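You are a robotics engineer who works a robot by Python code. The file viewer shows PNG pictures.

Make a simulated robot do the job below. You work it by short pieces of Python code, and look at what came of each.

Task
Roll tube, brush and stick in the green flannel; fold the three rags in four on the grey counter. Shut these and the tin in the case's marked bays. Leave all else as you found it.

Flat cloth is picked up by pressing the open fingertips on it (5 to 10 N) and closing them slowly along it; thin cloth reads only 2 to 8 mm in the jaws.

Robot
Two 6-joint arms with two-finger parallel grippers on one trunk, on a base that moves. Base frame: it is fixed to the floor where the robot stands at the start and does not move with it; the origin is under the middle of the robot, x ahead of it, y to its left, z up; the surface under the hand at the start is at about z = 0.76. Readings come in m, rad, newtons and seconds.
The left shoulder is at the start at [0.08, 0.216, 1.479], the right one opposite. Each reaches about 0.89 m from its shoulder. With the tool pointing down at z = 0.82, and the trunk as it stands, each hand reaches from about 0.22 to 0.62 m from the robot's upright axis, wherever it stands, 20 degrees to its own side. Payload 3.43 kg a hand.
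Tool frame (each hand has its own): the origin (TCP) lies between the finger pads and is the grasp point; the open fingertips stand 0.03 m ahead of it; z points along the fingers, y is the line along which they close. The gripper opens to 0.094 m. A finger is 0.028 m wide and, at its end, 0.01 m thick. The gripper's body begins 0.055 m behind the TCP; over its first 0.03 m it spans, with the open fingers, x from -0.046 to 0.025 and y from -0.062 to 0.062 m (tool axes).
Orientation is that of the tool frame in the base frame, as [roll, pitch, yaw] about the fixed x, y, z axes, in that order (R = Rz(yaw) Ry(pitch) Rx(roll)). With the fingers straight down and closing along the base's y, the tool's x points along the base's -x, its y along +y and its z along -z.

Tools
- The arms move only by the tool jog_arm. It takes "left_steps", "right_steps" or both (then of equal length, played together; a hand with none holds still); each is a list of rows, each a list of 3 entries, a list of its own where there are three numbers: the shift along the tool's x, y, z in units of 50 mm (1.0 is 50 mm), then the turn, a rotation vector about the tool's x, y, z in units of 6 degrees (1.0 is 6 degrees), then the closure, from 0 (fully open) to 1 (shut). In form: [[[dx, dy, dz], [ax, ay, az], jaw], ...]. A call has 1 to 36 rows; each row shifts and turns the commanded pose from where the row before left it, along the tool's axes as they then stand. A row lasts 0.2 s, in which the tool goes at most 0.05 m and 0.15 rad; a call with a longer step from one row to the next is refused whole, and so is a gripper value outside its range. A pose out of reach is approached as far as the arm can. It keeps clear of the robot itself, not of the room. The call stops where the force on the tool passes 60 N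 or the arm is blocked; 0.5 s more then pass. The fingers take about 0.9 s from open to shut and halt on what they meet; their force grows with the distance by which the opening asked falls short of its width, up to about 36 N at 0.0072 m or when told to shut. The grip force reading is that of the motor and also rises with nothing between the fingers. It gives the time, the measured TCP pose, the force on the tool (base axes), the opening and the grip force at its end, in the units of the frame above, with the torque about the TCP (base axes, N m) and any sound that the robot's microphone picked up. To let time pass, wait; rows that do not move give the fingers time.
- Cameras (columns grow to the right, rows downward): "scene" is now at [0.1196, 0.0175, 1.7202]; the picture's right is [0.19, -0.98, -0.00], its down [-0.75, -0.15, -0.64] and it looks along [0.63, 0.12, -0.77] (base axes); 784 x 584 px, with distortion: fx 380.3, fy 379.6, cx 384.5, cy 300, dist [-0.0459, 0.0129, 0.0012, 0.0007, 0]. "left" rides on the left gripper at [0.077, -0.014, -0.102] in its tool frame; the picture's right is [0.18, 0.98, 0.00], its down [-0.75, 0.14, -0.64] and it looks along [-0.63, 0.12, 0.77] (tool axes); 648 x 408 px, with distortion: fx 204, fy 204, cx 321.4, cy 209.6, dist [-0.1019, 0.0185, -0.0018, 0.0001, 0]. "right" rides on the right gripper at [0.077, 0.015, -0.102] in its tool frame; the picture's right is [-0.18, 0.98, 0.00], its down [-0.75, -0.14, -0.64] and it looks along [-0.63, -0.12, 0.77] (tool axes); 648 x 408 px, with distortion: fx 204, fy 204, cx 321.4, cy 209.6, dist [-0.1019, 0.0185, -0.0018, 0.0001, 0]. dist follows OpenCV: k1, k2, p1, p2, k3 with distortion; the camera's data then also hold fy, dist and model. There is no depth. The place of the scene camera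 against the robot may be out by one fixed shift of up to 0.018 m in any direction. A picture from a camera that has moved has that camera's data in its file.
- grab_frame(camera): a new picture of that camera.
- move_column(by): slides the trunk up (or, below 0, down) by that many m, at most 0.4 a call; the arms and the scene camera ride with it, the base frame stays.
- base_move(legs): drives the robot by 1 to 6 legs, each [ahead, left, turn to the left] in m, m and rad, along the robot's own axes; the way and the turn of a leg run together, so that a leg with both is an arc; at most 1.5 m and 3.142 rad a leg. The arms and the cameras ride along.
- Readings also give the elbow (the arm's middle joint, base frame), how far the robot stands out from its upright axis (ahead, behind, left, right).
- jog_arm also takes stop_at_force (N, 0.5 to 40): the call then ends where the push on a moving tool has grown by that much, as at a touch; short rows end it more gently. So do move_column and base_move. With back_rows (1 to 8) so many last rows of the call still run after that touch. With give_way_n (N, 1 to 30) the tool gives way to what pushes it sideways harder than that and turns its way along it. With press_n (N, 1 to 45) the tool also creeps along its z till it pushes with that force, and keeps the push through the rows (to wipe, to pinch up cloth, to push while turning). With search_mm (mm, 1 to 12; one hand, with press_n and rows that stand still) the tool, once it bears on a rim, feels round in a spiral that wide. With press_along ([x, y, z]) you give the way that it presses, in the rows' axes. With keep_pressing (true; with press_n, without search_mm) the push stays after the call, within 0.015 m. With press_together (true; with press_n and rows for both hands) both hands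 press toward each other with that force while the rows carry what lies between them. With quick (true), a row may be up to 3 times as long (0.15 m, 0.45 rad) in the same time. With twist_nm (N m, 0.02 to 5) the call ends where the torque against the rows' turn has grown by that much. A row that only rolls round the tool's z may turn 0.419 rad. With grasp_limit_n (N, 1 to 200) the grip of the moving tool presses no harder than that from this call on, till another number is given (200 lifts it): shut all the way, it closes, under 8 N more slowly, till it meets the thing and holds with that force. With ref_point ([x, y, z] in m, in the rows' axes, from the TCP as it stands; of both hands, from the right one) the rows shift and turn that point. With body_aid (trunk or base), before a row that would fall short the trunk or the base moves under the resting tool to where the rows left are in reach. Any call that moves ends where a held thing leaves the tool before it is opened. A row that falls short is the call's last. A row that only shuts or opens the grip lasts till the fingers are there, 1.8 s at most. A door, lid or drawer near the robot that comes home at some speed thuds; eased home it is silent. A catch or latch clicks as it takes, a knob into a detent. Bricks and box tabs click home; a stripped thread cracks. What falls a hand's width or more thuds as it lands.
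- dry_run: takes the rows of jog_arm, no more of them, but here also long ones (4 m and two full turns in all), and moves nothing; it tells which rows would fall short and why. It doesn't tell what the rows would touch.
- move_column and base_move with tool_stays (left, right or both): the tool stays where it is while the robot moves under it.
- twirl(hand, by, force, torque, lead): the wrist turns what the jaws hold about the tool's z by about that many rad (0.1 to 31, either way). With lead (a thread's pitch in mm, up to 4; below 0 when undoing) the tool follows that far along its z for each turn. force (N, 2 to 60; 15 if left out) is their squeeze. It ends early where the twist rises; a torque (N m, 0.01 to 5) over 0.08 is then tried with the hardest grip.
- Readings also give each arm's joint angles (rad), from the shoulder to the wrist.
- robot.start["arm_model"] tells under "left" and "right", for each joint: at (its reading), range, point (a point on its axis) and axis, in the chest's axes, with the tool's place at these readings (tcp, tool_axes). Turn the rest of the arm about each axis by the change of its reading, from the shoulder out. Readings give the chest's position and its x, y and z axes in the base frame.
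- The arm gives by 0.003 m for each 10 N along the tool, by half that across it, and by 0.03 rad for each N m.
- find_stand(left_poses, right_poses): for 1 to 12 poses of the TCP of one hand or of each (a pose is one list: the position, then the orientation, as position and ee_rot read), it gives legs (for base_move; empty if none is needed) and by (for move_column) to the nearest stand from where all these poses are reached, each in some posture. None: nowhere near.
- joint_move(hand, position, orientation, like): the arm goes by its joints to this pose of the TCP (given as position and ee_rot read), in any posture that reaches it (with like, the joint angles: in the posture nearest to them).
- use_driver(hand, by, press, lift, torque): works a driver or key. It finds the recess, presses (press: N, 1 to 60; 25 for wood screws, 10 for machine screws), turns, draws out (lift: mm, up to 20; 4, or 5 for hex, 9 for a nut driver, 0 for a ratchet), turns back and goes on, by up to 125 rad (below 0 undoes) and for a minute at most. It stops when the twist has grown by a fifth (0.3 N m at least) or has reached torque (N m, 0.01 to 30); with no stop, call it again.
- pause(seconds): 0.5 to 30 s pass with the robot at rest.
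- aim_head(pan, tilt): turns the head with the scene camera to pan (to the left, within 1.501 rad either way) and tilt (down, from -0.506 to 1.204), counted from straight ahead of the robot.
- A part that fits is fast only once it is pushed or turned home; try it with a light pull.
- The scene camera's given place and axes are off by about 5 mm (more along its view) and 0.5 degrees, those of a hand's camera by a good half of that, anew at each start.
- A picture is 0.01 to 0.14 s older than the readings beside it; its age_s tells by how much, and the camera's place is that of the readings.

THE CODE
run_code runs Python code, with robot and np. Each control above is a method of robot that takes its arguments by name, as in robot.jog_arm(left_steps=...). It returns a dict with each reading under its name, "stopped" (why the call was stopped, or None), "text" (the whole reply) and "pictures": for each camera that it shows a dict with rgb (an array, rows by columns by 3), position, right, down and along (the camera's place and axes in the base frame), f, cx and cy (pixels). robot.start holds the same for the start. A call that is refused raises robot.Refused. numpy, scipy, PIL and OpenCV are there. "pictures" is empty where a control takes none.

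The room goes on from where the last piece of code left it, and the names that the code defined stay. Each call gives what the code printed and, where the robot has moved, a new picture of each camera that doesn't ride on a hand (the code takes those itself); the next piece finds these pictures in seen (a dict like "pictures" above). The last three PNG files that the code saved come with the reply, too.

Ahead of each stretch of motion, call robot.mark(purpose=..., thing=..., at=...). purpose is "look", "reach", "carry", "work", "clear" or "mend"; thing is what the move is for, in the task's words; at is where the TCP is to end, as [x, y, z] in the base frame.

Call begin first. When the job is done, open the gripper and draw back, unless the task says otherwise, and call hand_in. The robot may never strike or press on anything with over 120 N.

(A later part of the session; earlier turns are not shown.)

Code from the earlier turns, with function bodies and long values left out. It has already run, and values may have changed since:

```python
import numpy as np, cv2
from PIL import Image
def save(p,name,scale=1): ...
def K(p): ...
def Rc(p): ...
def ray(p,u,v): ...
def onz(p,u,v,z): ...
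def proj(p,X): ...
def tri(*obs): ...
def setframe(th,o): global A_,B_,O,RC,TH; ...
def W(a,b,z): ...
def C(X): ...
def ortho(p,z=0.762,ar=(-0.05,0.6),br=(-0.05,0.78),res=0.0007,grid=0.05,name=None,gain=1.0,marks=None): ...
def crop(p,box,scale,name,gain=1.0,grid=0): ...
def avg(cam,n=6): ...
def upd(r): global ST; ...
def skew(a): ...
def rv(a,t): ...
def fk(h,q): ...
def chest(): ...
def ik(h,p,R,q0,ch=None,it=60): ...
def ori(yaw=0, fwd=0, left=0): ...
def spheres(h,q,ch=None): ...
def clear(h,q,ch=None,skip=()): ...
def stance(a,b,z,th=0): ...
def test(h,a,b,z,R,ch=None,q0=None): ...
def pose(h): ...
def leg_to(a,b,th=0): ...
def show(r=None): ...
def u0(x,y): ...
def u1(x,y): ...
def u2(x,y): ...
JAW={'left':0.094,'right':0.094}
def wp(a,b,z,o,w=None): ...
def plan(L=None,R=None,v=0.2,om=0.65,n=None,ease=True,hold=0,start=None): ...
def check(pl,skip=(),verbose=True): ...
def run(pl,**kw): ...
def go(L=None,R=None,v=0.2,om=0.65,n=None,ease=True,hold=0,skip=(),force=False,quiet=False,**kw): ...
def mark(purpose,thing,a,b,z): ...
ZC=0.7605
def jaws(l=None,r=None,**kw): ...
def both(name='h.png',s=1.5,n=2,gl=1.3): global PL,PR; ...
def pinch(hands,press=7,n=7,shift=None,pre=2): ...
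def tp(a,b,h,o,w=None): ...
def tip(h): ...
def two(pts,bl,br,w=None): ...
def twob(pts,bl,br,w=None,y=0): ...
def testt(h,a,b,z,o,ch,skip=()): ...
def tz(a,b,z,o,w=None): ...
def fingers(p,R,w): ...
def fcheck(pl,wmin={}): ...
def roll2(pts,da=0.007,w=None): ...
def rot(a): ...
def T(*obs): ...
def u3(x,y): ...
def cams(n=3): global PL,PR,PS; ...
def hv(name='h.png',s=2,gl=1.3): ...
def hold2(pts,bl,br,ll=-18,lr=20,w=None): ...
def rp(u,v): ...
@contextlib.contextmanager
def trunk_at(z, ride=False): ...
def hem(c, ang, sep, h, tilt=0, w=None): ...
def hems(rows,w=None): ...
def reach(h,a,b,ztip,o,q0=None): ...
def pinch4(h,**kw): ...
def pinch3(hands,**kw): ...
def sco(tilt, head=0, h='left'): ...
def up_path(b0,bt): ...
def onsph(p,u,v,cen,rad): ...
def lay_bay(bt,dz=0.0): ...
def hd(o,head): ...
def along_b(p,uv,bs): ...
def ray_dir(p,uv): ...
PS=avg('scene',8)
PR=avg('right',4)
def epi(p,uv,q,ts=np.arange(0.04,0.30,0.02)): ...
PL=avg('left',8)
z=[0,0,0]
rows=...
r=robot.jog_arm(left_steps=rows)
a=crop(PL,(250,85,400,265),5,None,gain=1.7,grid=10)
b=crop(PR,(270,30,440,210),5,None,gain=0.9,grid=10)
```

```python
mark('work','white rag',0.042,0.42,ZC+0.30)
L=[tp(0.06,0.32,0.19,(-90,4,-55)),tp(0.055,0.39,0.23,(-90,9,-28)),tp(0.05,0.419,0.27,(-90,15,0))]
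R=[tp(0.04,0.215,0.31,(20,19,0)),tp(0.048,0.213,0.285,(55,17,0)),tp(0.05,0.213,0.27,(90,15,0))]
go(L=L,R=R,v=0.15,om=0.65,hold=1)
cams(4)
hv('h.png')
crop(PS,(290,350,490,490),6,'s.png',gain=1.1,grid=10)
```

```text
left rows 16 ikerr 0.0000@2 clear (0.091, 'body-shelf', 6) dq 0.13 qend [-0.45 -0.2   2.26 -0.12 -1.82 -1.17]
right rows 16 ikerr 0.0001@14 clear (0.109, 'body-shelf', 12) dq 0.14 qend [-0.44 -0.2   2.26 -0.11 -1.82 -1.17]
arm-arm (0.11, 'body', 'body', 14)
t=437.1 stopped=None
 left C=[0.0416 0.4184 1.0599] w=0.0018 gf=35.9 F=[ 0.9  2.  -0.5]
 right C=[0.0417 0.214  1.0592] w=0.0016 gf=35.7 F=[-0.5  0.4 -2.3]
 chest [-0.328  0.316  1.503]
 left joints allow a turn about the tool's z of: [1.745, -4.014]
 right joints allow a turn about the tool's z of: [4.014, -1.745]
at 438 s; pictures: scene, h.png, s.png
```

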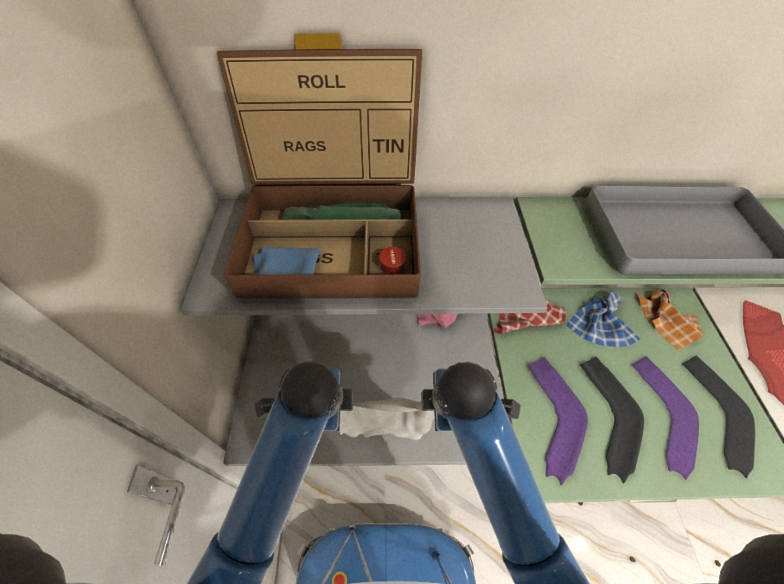

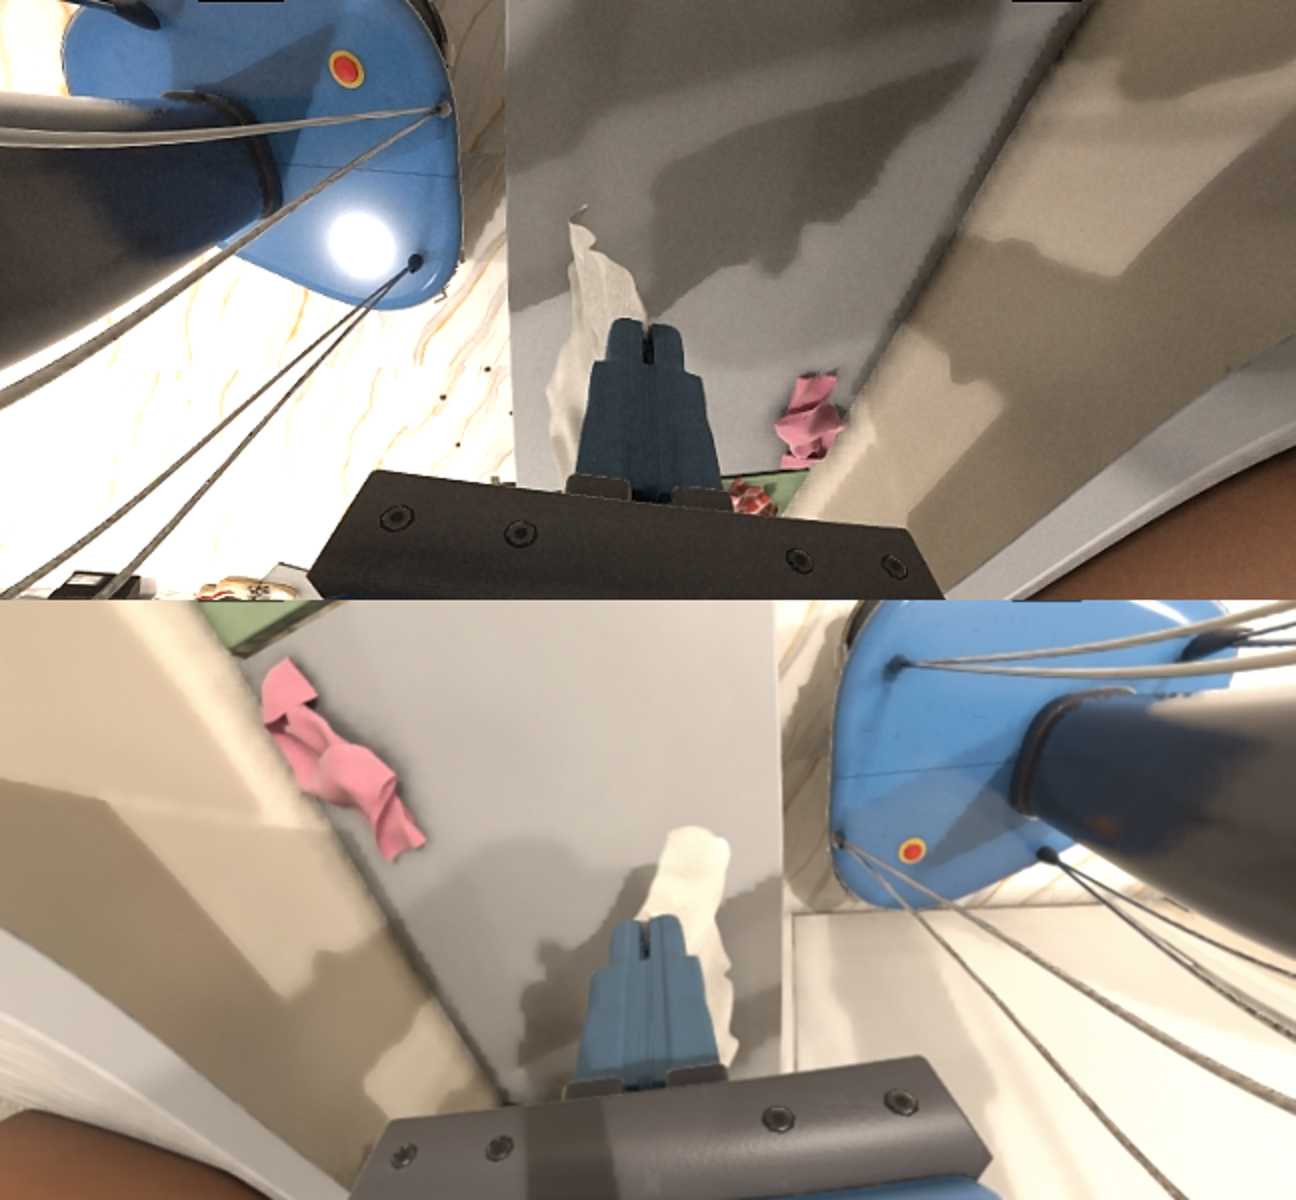

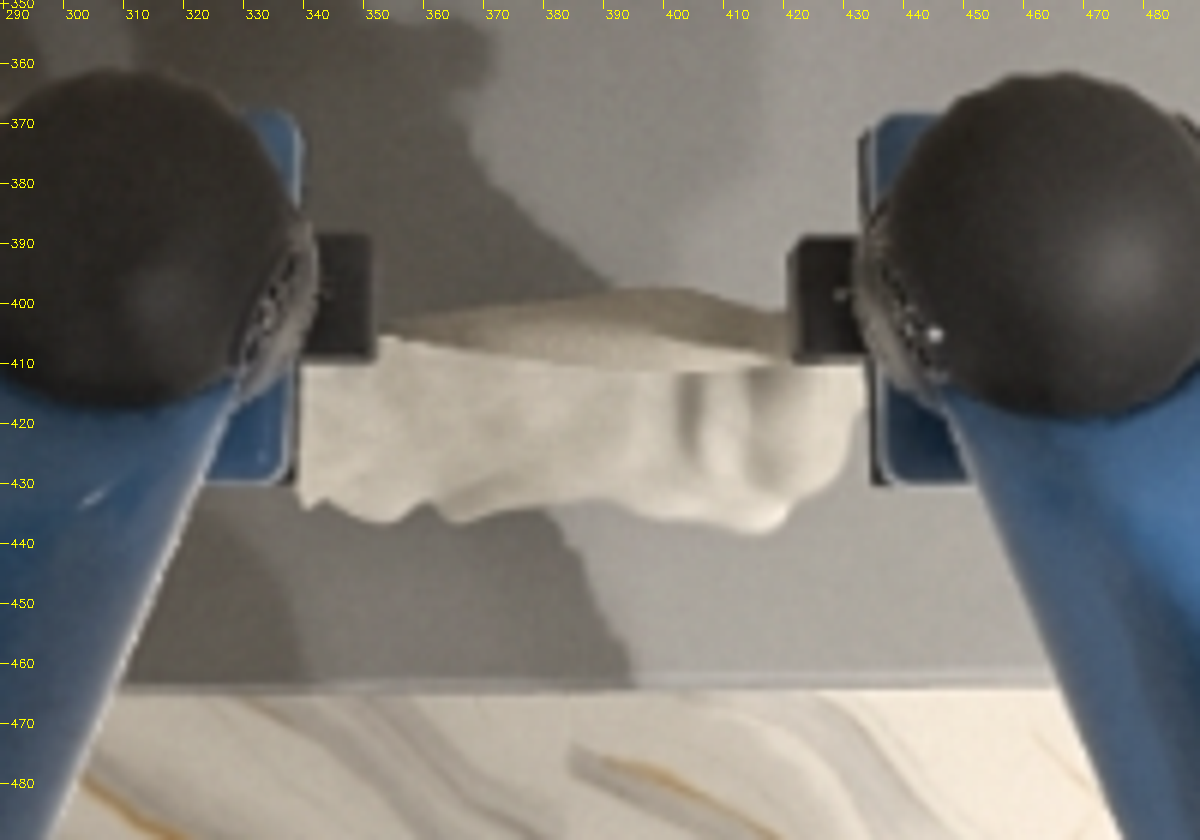

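```python
go(**hems([((0.03,0.316),0,0.218,0.255,15)]),v=0.06,hold=1)
cams(4)
hv('h.png')
crop(PS,(290,370,490,510),6,'s.png',gain=1.1,grid=10)
```

```text
left rows 5 ikerr 0.0001@3 clear (0.095, 'upper-lwall', 4) dq 0.03 qend [-0.46 -0.27  2.27 -0.12 -1.76 -1.15]
right rows 5 ikerr 0.0001@3 clear (0.112, 'body-shelf', 0) dq 0.03 qend [-0.45 -0.28  2.27 -0.12 -1.76 -1.15]
arm-arm (0.108, 'body', 'body', 0)
t=439.3 stopped=None
 left C=[0.0225 0.4241 1.0442] w=0.0018 gf=35.8 F=[ 0.5 -5.4  3.4]
 right C=[0.0222 0.2086 1.0447] w=0.0016 gf=36.0 F=[-0.2  6.2 -3. ]
 chest [-0.328  0.316  1.503]
 left joints allow a turn about the tool's z of: [1.745, -4.014]
 right joints allow a turn about the tool's z of: [4.014, -1.745]
at 440 s; pictures: scene, h.png, s.png
```

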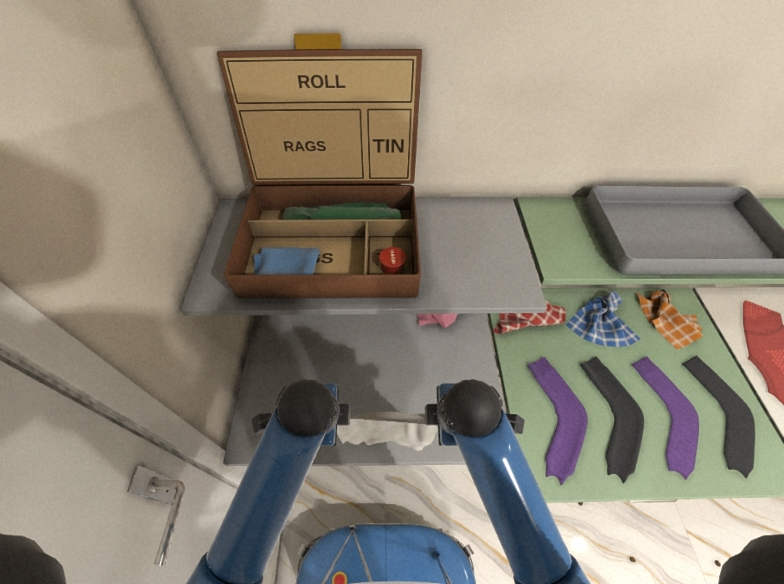

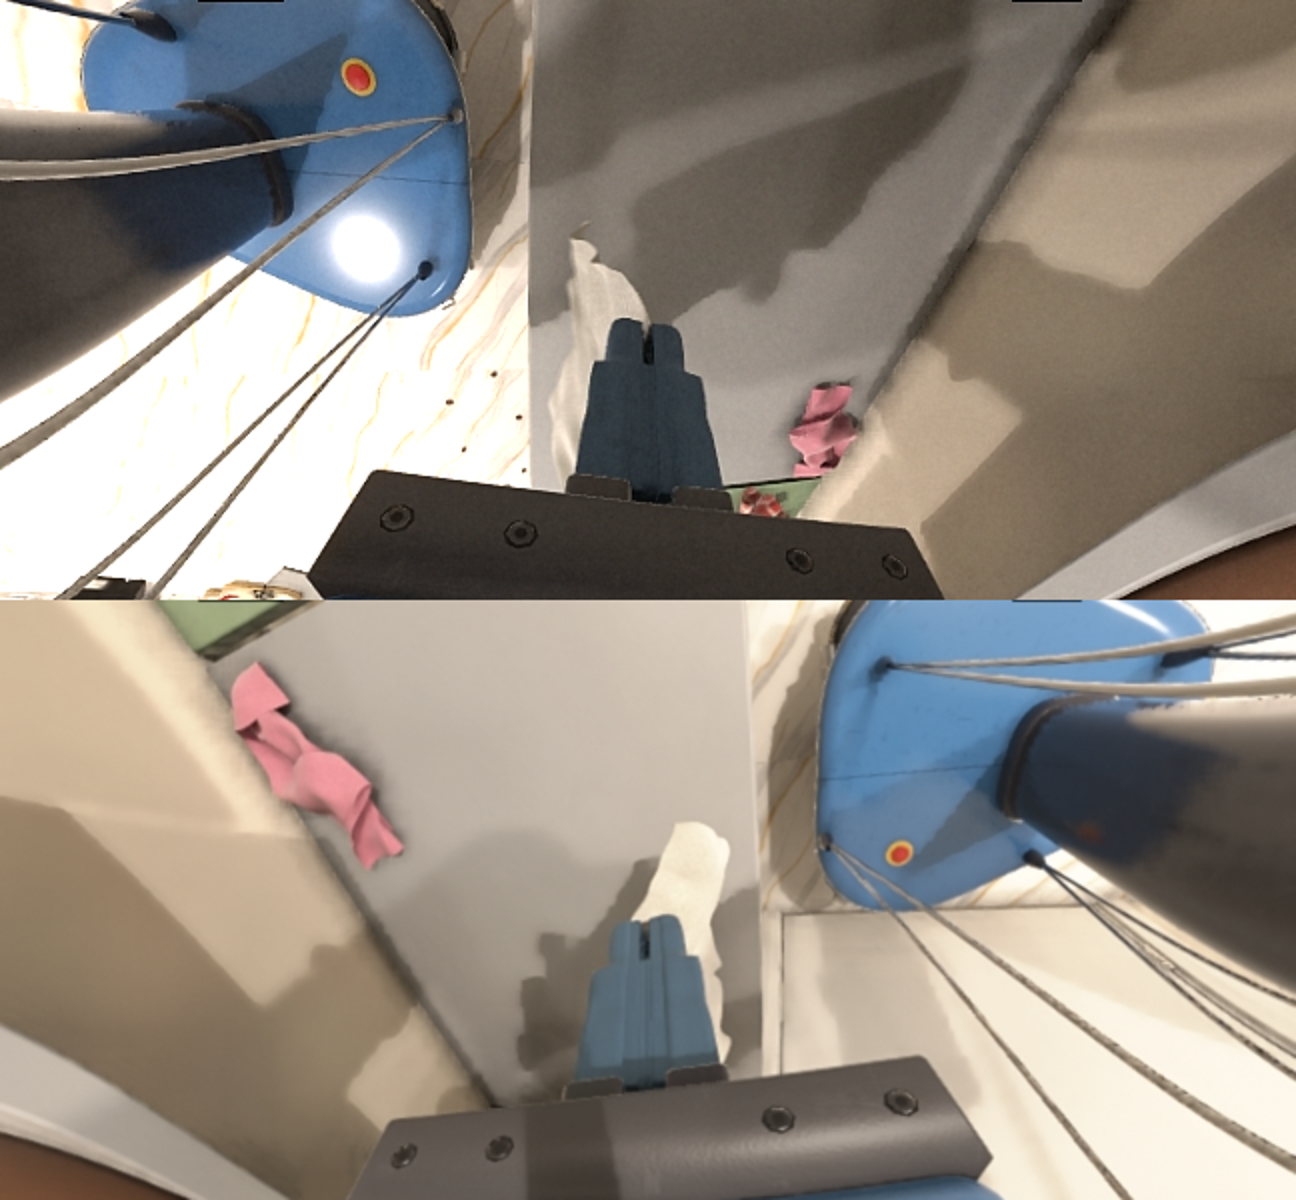

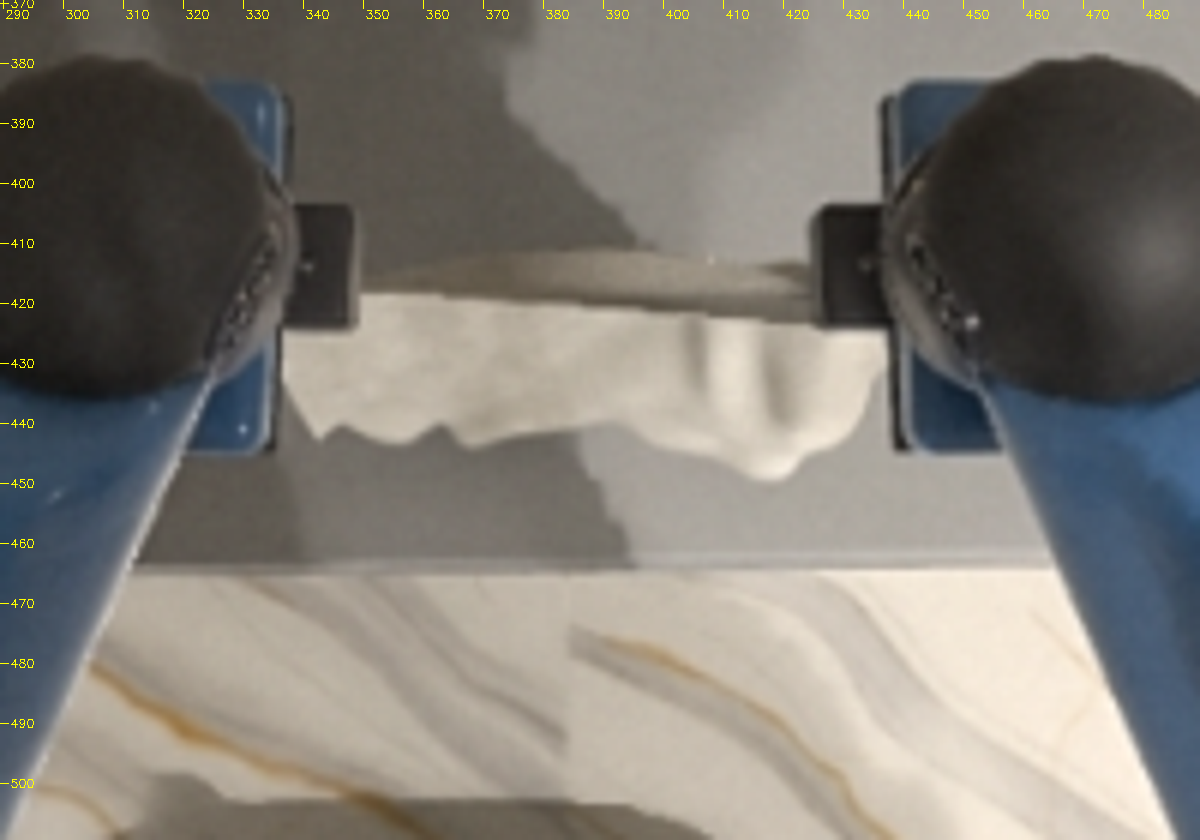

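```python
s=0.2125
mark('work','white rag',-0.035,0.42,ZC+0.08)
H=hems([((0.11,0.316),0,s,0.25,23),((0.172,0.316),0,s,0.232,29),((0.186,0.316),0,s,0.208,30),((0.158,0.316),0,s,0.172,26),((0.09,0.316),0,s,0.118,16),((0.02,0.316),0,s,0.072,8),((-0.032,0.316),0,s,0.05,5)])
go(**H,v=0.13,om=0.6,hold=1)
cams(4)
hv('h.png')
ortho(PS,z=0.763,ar=(-0.08,0.25),br=(0.12,0.52),res=0.0004,grid=0.02,gain=1.1,name='o.png')
```

```text
left rows 19 ikerr 0.0000@7 clear (0.014, 'body-shelf', 6) dq 0.09 qend [-0.51 -0.32  1.68 -0.04 -1.28 -1.05]
right rows 19 ikerr 0.0000@16 clear (0.014, 'body-shelf', 6) dq 0.09 qend [-0.51 -0.32  1.68 -0.04 -1.28 -1.05]
arm-arm (0.117, 'body', 'body', 18)
t=444.1 stopped=None
 left C=[-0.0336  0.4228  0.841 ] w=0.0018 gf=36.5 F=[ 1.1 -5.3 -0.2]
 right C=[-0.0349  0.2076  0.8411] w=0.0016 gf=35.9 F=[-1.1  6.4 -1.7]
 chest [-0.327  0.316  1.503]
 left joints allow a turn about the tool's z of: [1.92, -4.014]
 right joints allow a turn about the tool's z of: [4.014, -1.92]
at 444 s; pictures: scene, h.png, o.png
```

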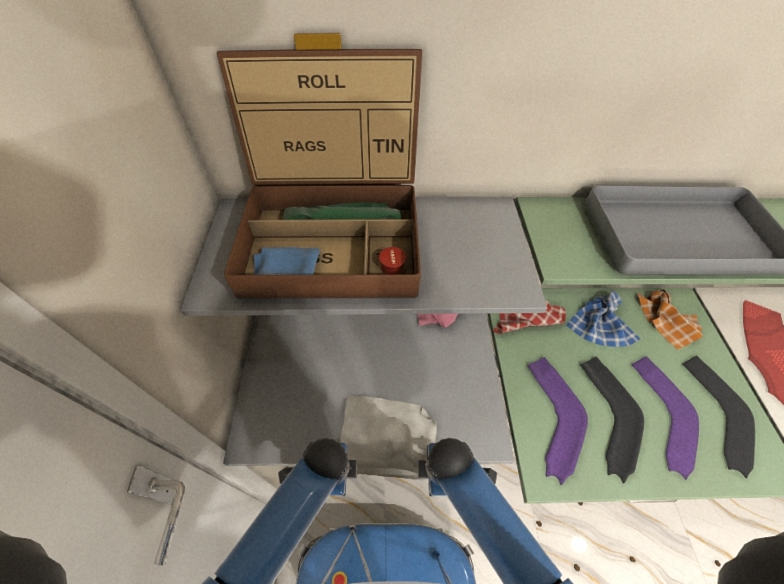

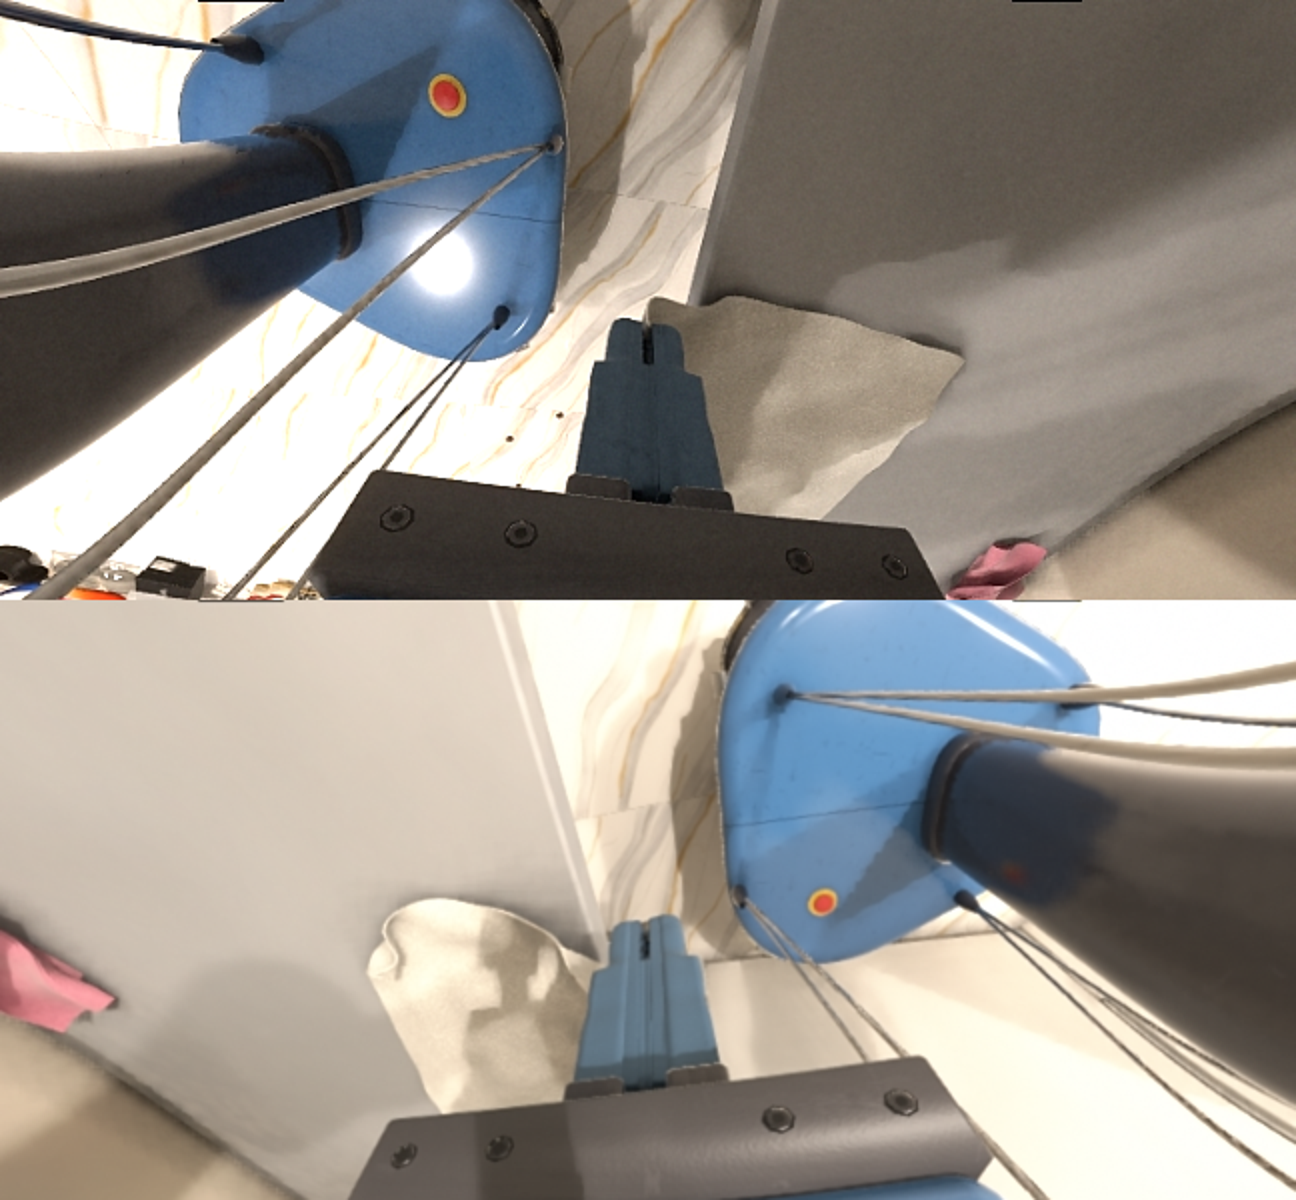

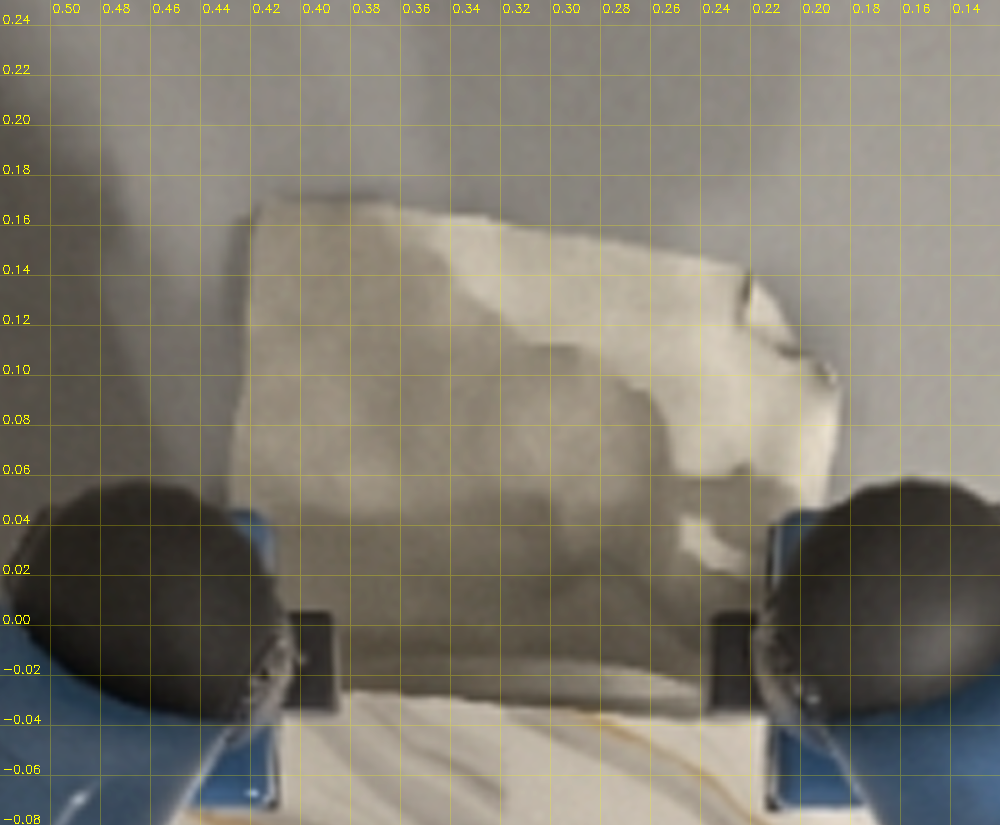

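```python
PS=avg('scene',8);PR=avg('right',5)
crop(PR,(165,130,325,270),7,'z.png',gain=0.85,grid=10)
crop(PS,(400,390,450,450),14,'s.png',gain=1.1,grid=10)
a=ortho(PL,z=0.763,ar=(-0.03,0.2),br=(0.16,0.46),res=0.0004,grid=0.02,gain=1.6)
b=ortho(PR,z=0.763,ar=(-0.03,0.2),br=(0.16,0.46),res=0.0004,grid=0.02,gain=0.85)
Image.fromarray(np.hstack([a,b])).save('o.png')
```

```text
at 444 s; pictures: z.png, s.png, o.png
```

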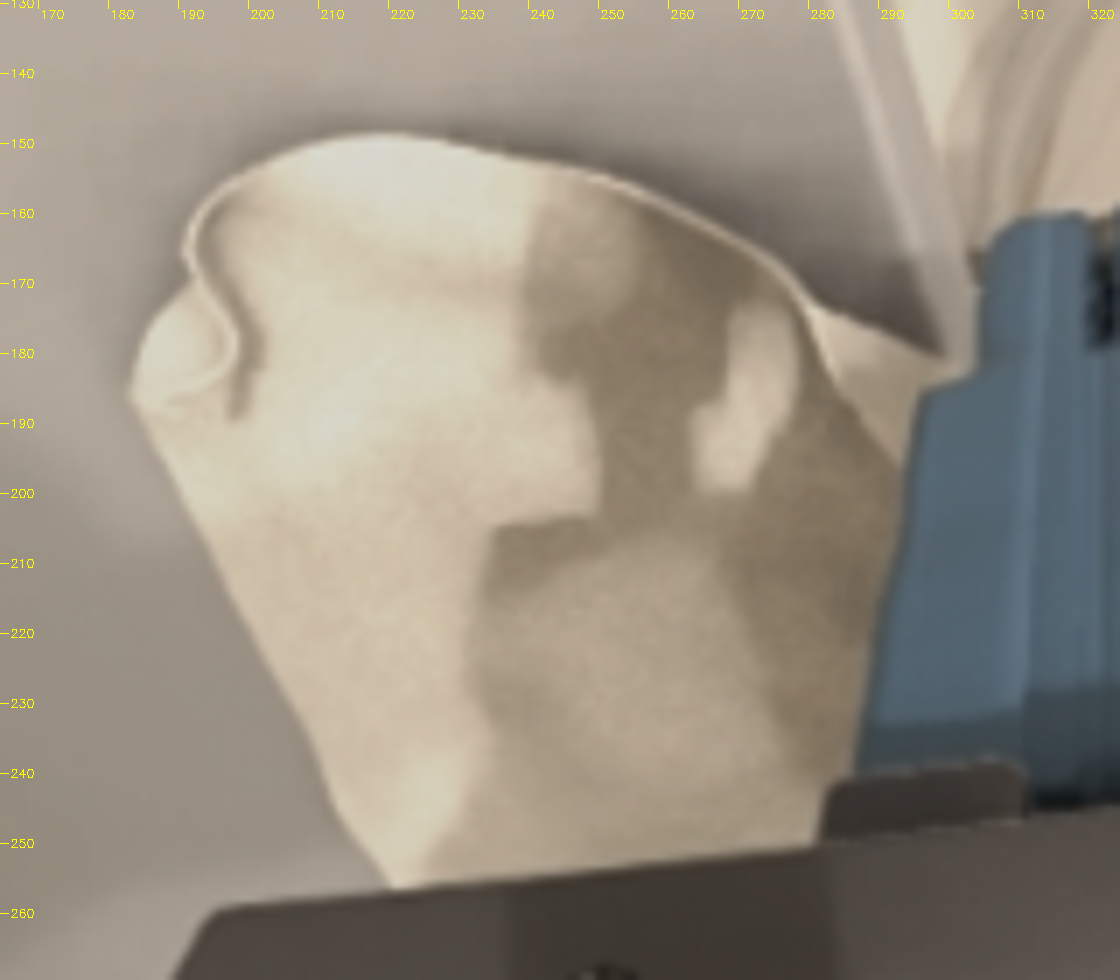

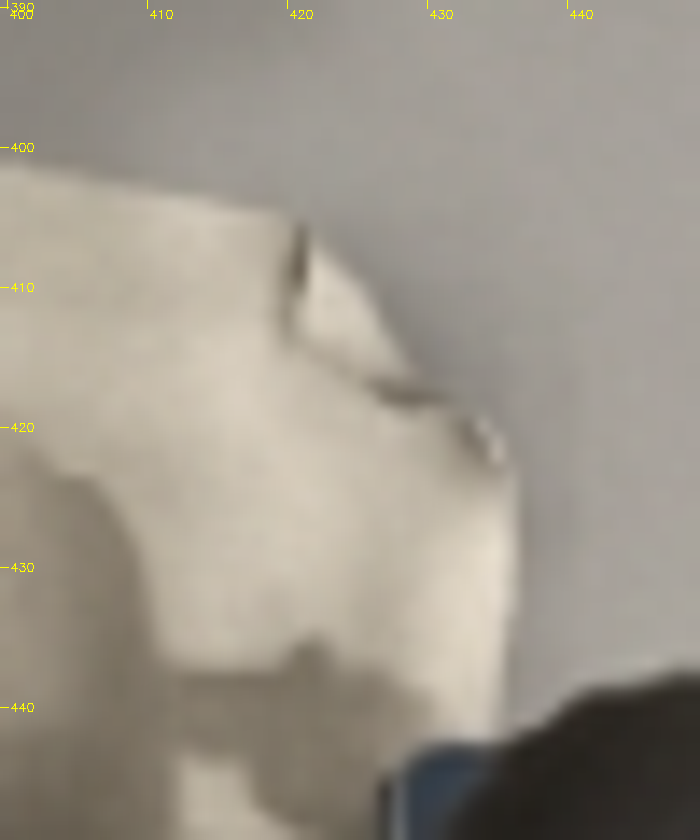

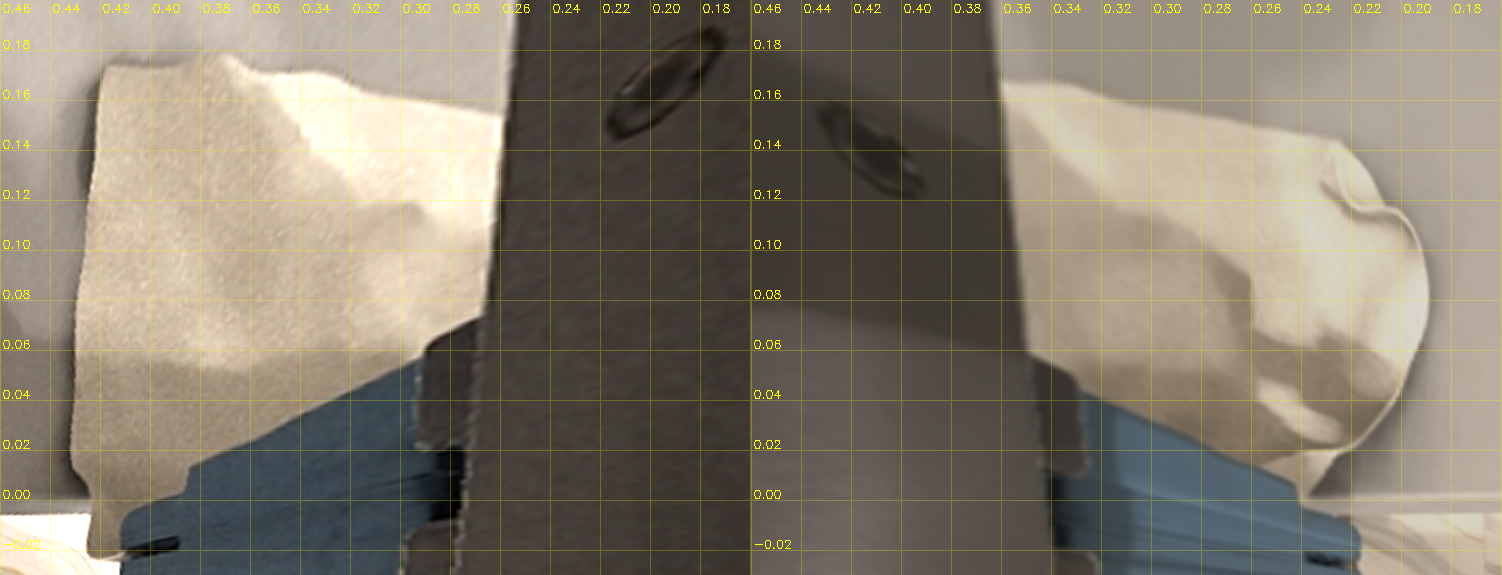

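```python
s=0.2095
mark('work','white rag',0.147,0.405,ZC+0.058)
H=hems([((0.0,0.315),-3,s,0.076,4),((0.05,0.312),-7,s,0.084,2),((0.096,0.306),-10,s,0.064,0),((0.124,0.302),-11.5,s,0.028,0)])
go(**H,v=0.11,om=0.6,hold=1)
cams(4)
print(tip('left'),tip('right'))
a=crop(PL,(230,110,400,260),5,None,gain=1.7,grid=20)
b=crop(PR,(250,110,420,260),5,None,gain=0.9,grid=20)
Image.fromarray(np.hstack([a,b])).save('z.png')
ortho(PS,z=0.763,ar=(-0.04,0.22),br=(0.12,0.52),res=0.0004,grid=0.02,gain=1.1,name='o.png')
```

```text
left rows 12 ikerr 0.0000@10 clear (0.045, 'fore-shelf', 9) dq 0.12 qend [-0.32  0.25  0.99 -0.   -1.24 -1.46]
right rows 12 ikerr 0.0000@9 clear (0.077, 'fore-shelf', 9) dq 0.10 qend [-0.27  0.09  1.21 -0.   -1.29 -1.1 ]
arm-arm (0.113, 'body', 'body', 3)
t=447.0 stopped=None
 left C=[0.144  0.4062 0.8177] w=0.0018 gf=36.5 F=[ 0.4 -0.   2. ]
 right C=[0.1024 0.1978 0.8176] w=0.0016 gf=36.1 F=[ 1.6  2.5 -0.4]
 chest [-0.328  0.316  1.503]
 left joints allow a turn about the tool's z of: [1.396, -4.363]
 right joints allow a turn about the tool's z of: [4.014, -1.92]
[0.1439 0.4062 0.0272] [0.1024 0.1976 0.0271]
at 447 s; pictures: scene, z.png, o.png
```

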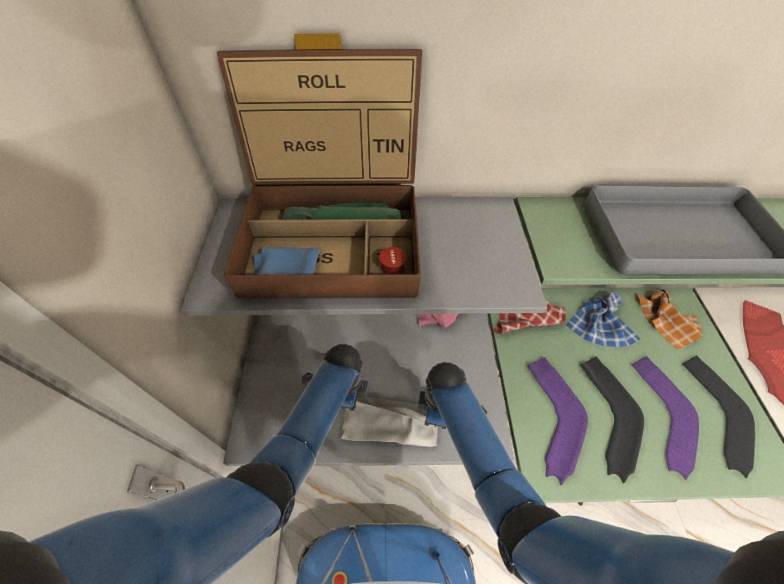

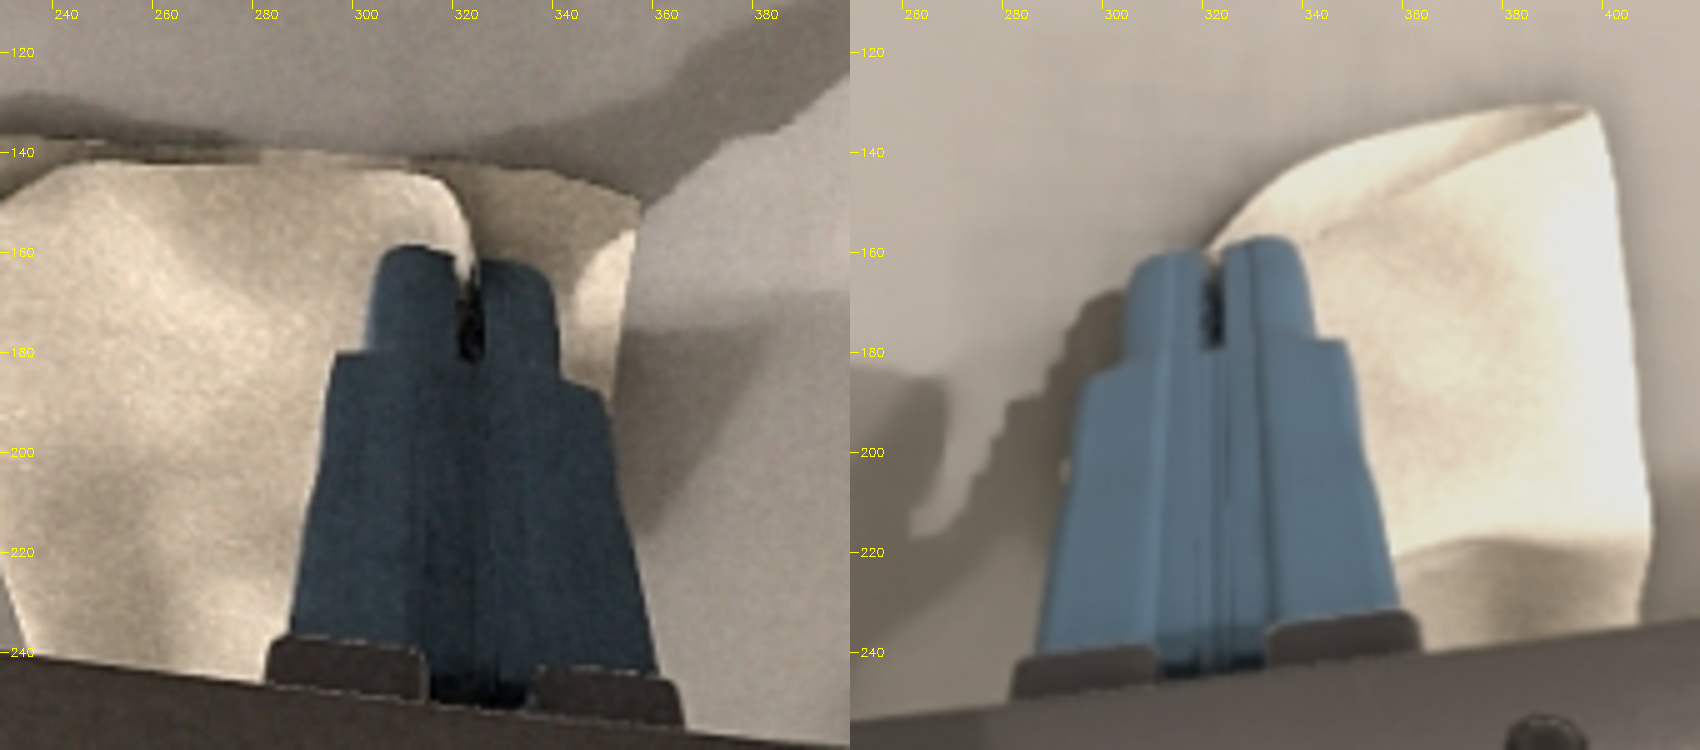

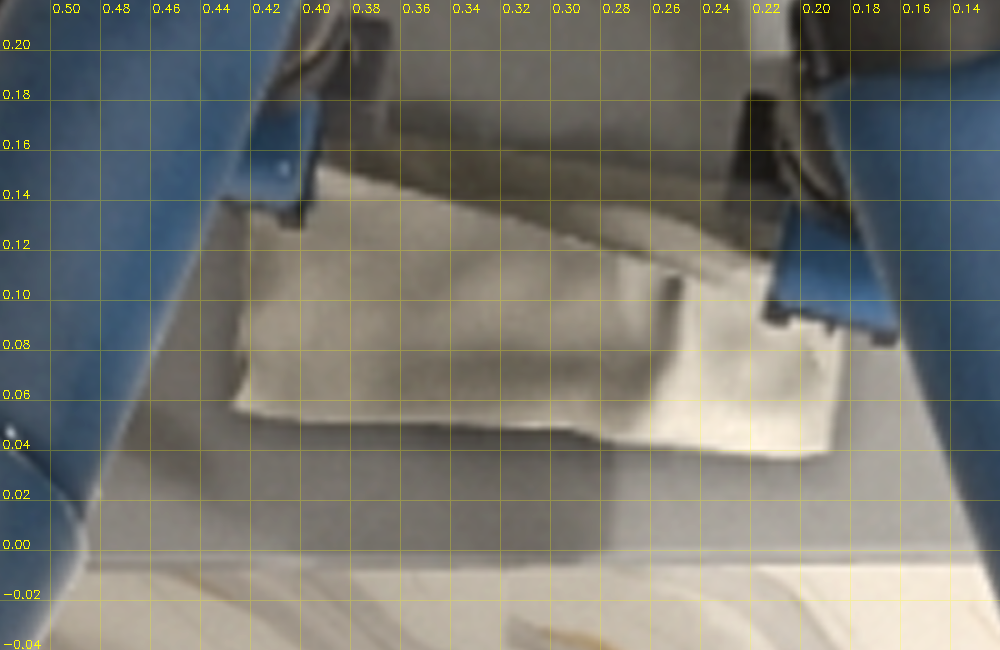

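```python
mark('clear','white rag',0.12,0.43,ZC+0.12)
H=hems([((0.130,0.301),-11.5,0.2125,0.026,0),((0.142,0.299),-11.5,0.2125,0.028,2)],w=0.03)
go(**H,n=3,ease=False,quiet=True)
L=[tp(0.155,0.41,0.055,(-95,4,0),0.04),tp(0.12,0.43,0.085,(-60,4,0),0.047)]
R=[tp(0.118,0.185,0.055,(75,3,0),0.04),tp(0.09,0.16,0.085,(60,3,0),0.047)]
go(L=L,R=R,v=0.15)
cams(4)
a=ortho(PL,z=0.763,ar=(-0.0,0.2),br=(0.16,0.46),res=0.0004,grid=0.02,gain=1.6)
b=ortho(PR,z=0.763,ar=(-0.0,0.2),br=(0.16,0.46),res=0.0004,grid=0.02,gain=0.85)
Image.fromarray(np.hstack([a,b])).save('z.png')
ortho(PS,z=0.763,ar=(-0.04,0.22),br=(0.12,0.52),res=0.0004,grid=0.02,gain=1.1,name='o.png')
hv('h.png')
```

```text
left rows 7 ikerr 0.0001@6 clear (0.035, 'fore-shelf', 2) dq 0.15 qend [-0.29  0.04  1.44 -0.02 -1.42 -0.76]
right rows 7 ikerr 0.0000@6 clear (0.061, 'fore-shelf', 2) dq 0.10 qend [-0.18 -0.06  1.56 -0.01 -1.45 -0.87]
arm-arm (0.117, 'body', 'body', 0)
t=450.0 stopped=None
 left C=[0.1181 0.43   0.8758] w=0.0456 gf=0.0 F=[2.5 0.4 0.7]
 right C=[0.0886 0.1597 0.8752] w=0.0454 gf=0.1 F=[ 0.4  0.5 -2.7]
 chest [-0.327  0.316  1.503]
 left joints allow a turn about the tool's z of: [2.094, -3.665]
 right joints allow a turn about the tool's z of: [3.84, -2.094]
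at 450 s; pictures: scene, z.png, o.png, h.png
```

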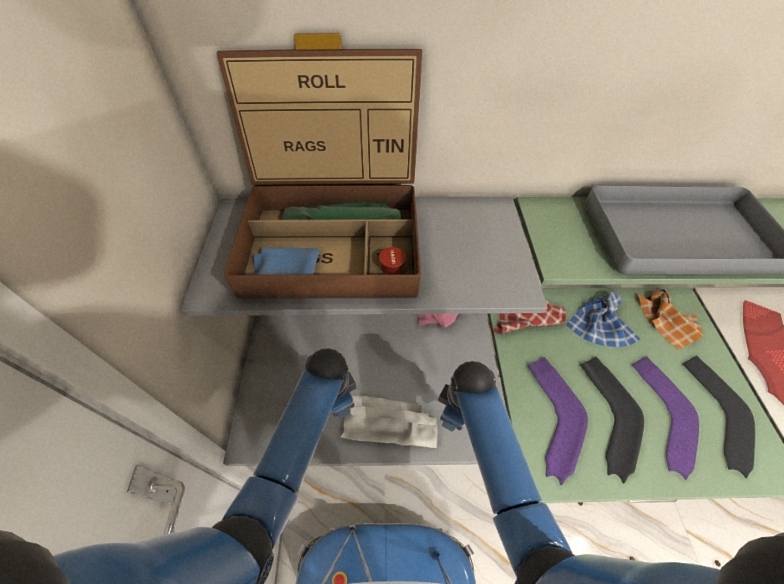

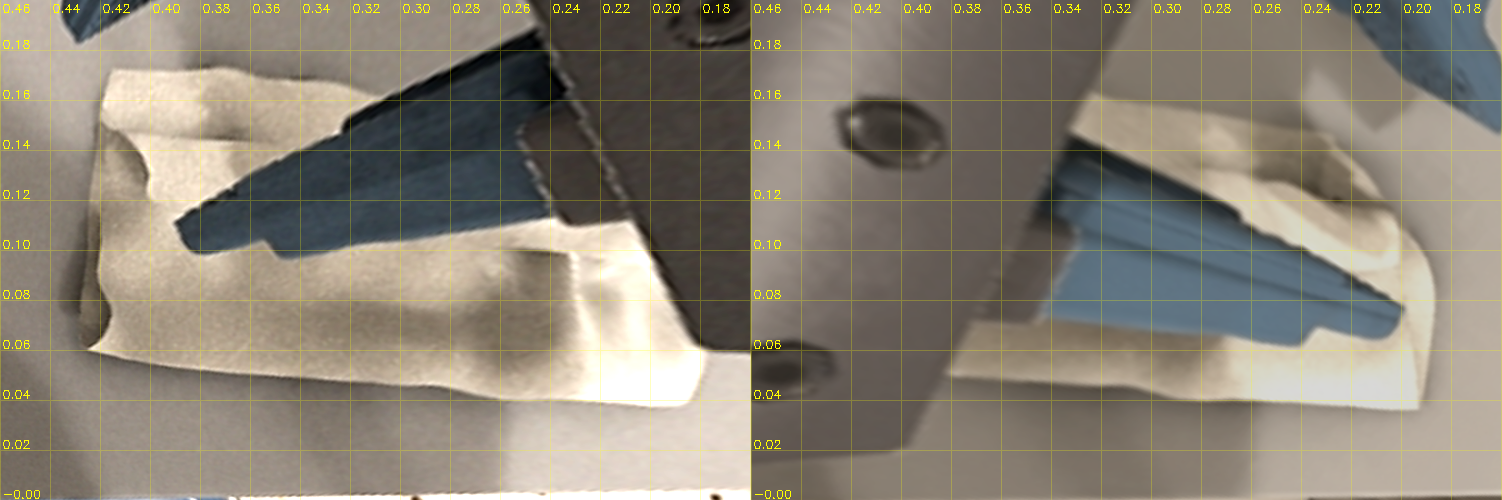

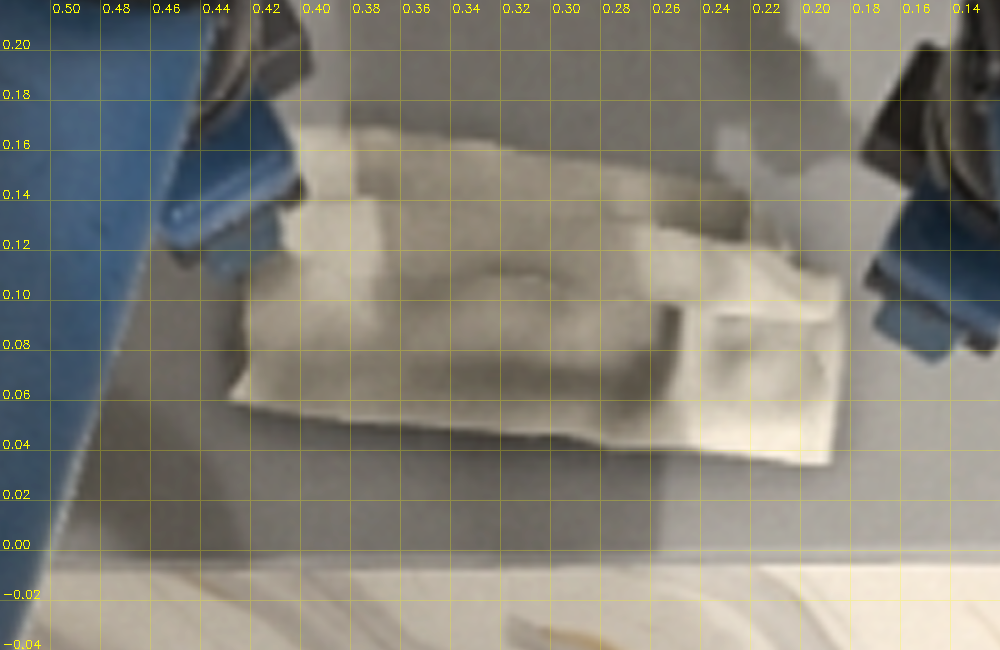

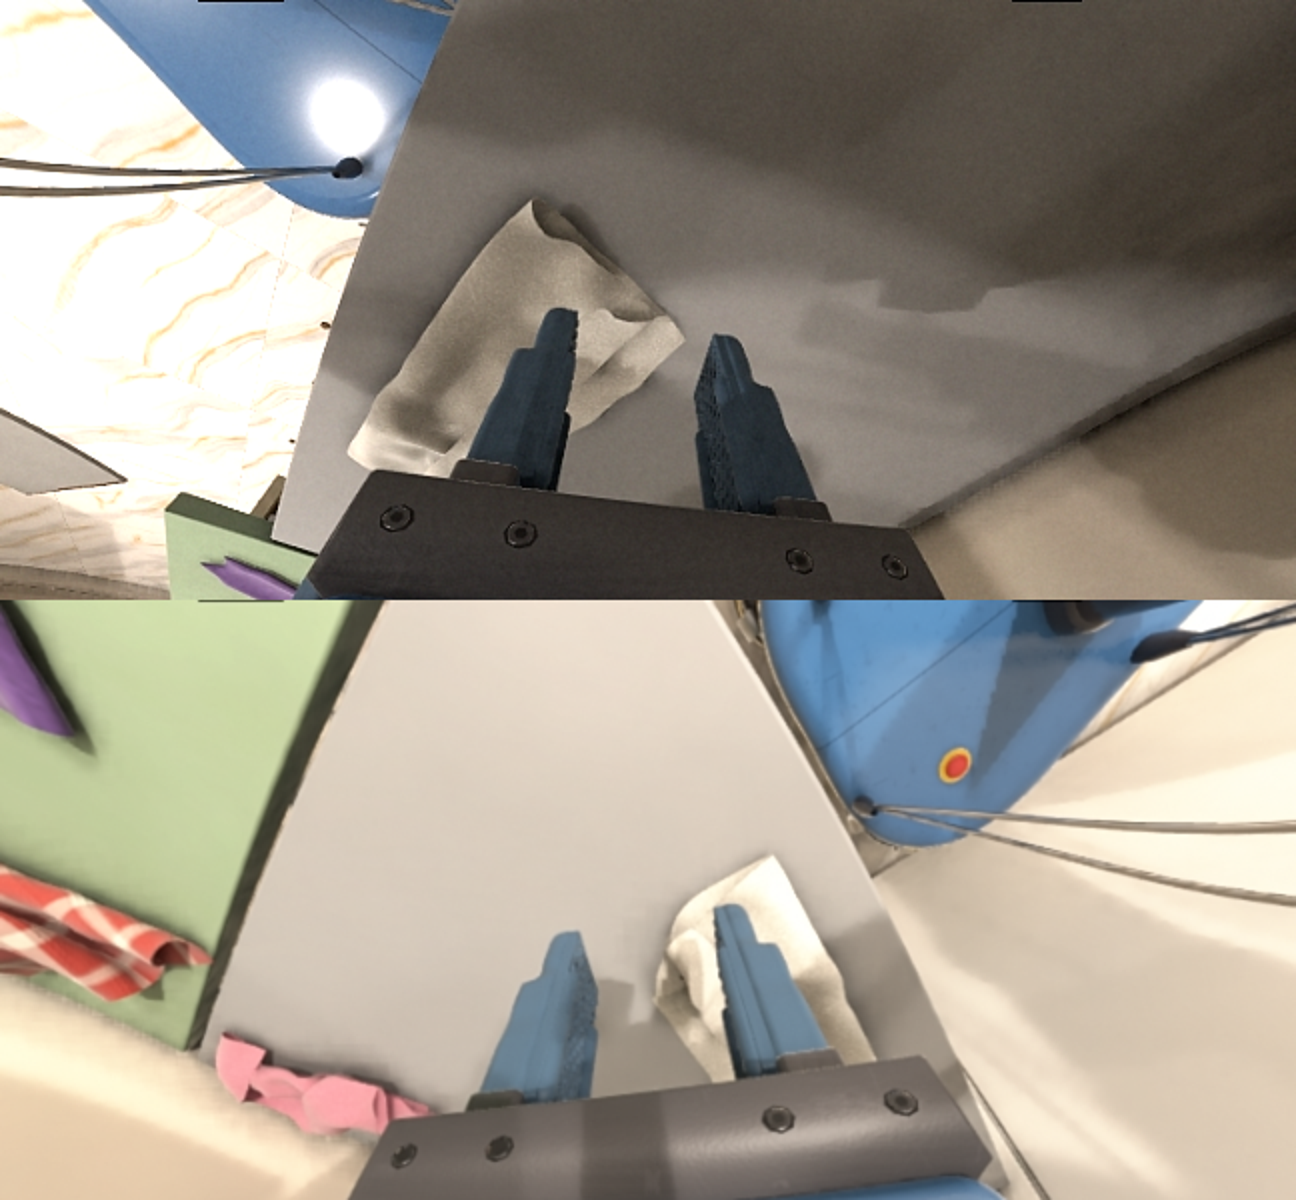

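```python
PS=avg('scene',10)
a=crop(PL,(165,90,355,250),5,None,gain=1.6,grid=20)
b=crop(PR,(310,110,450,270),5,None,gain=0.85,grid=20)
Image.fromarray(np.hstack([a,b])).save('z.png')
crop(PS,(330,385,450,460),10,'s.png',gain=1.15,grid=10)
```

```text
at 450 s; pictures: z.png, s.png
```

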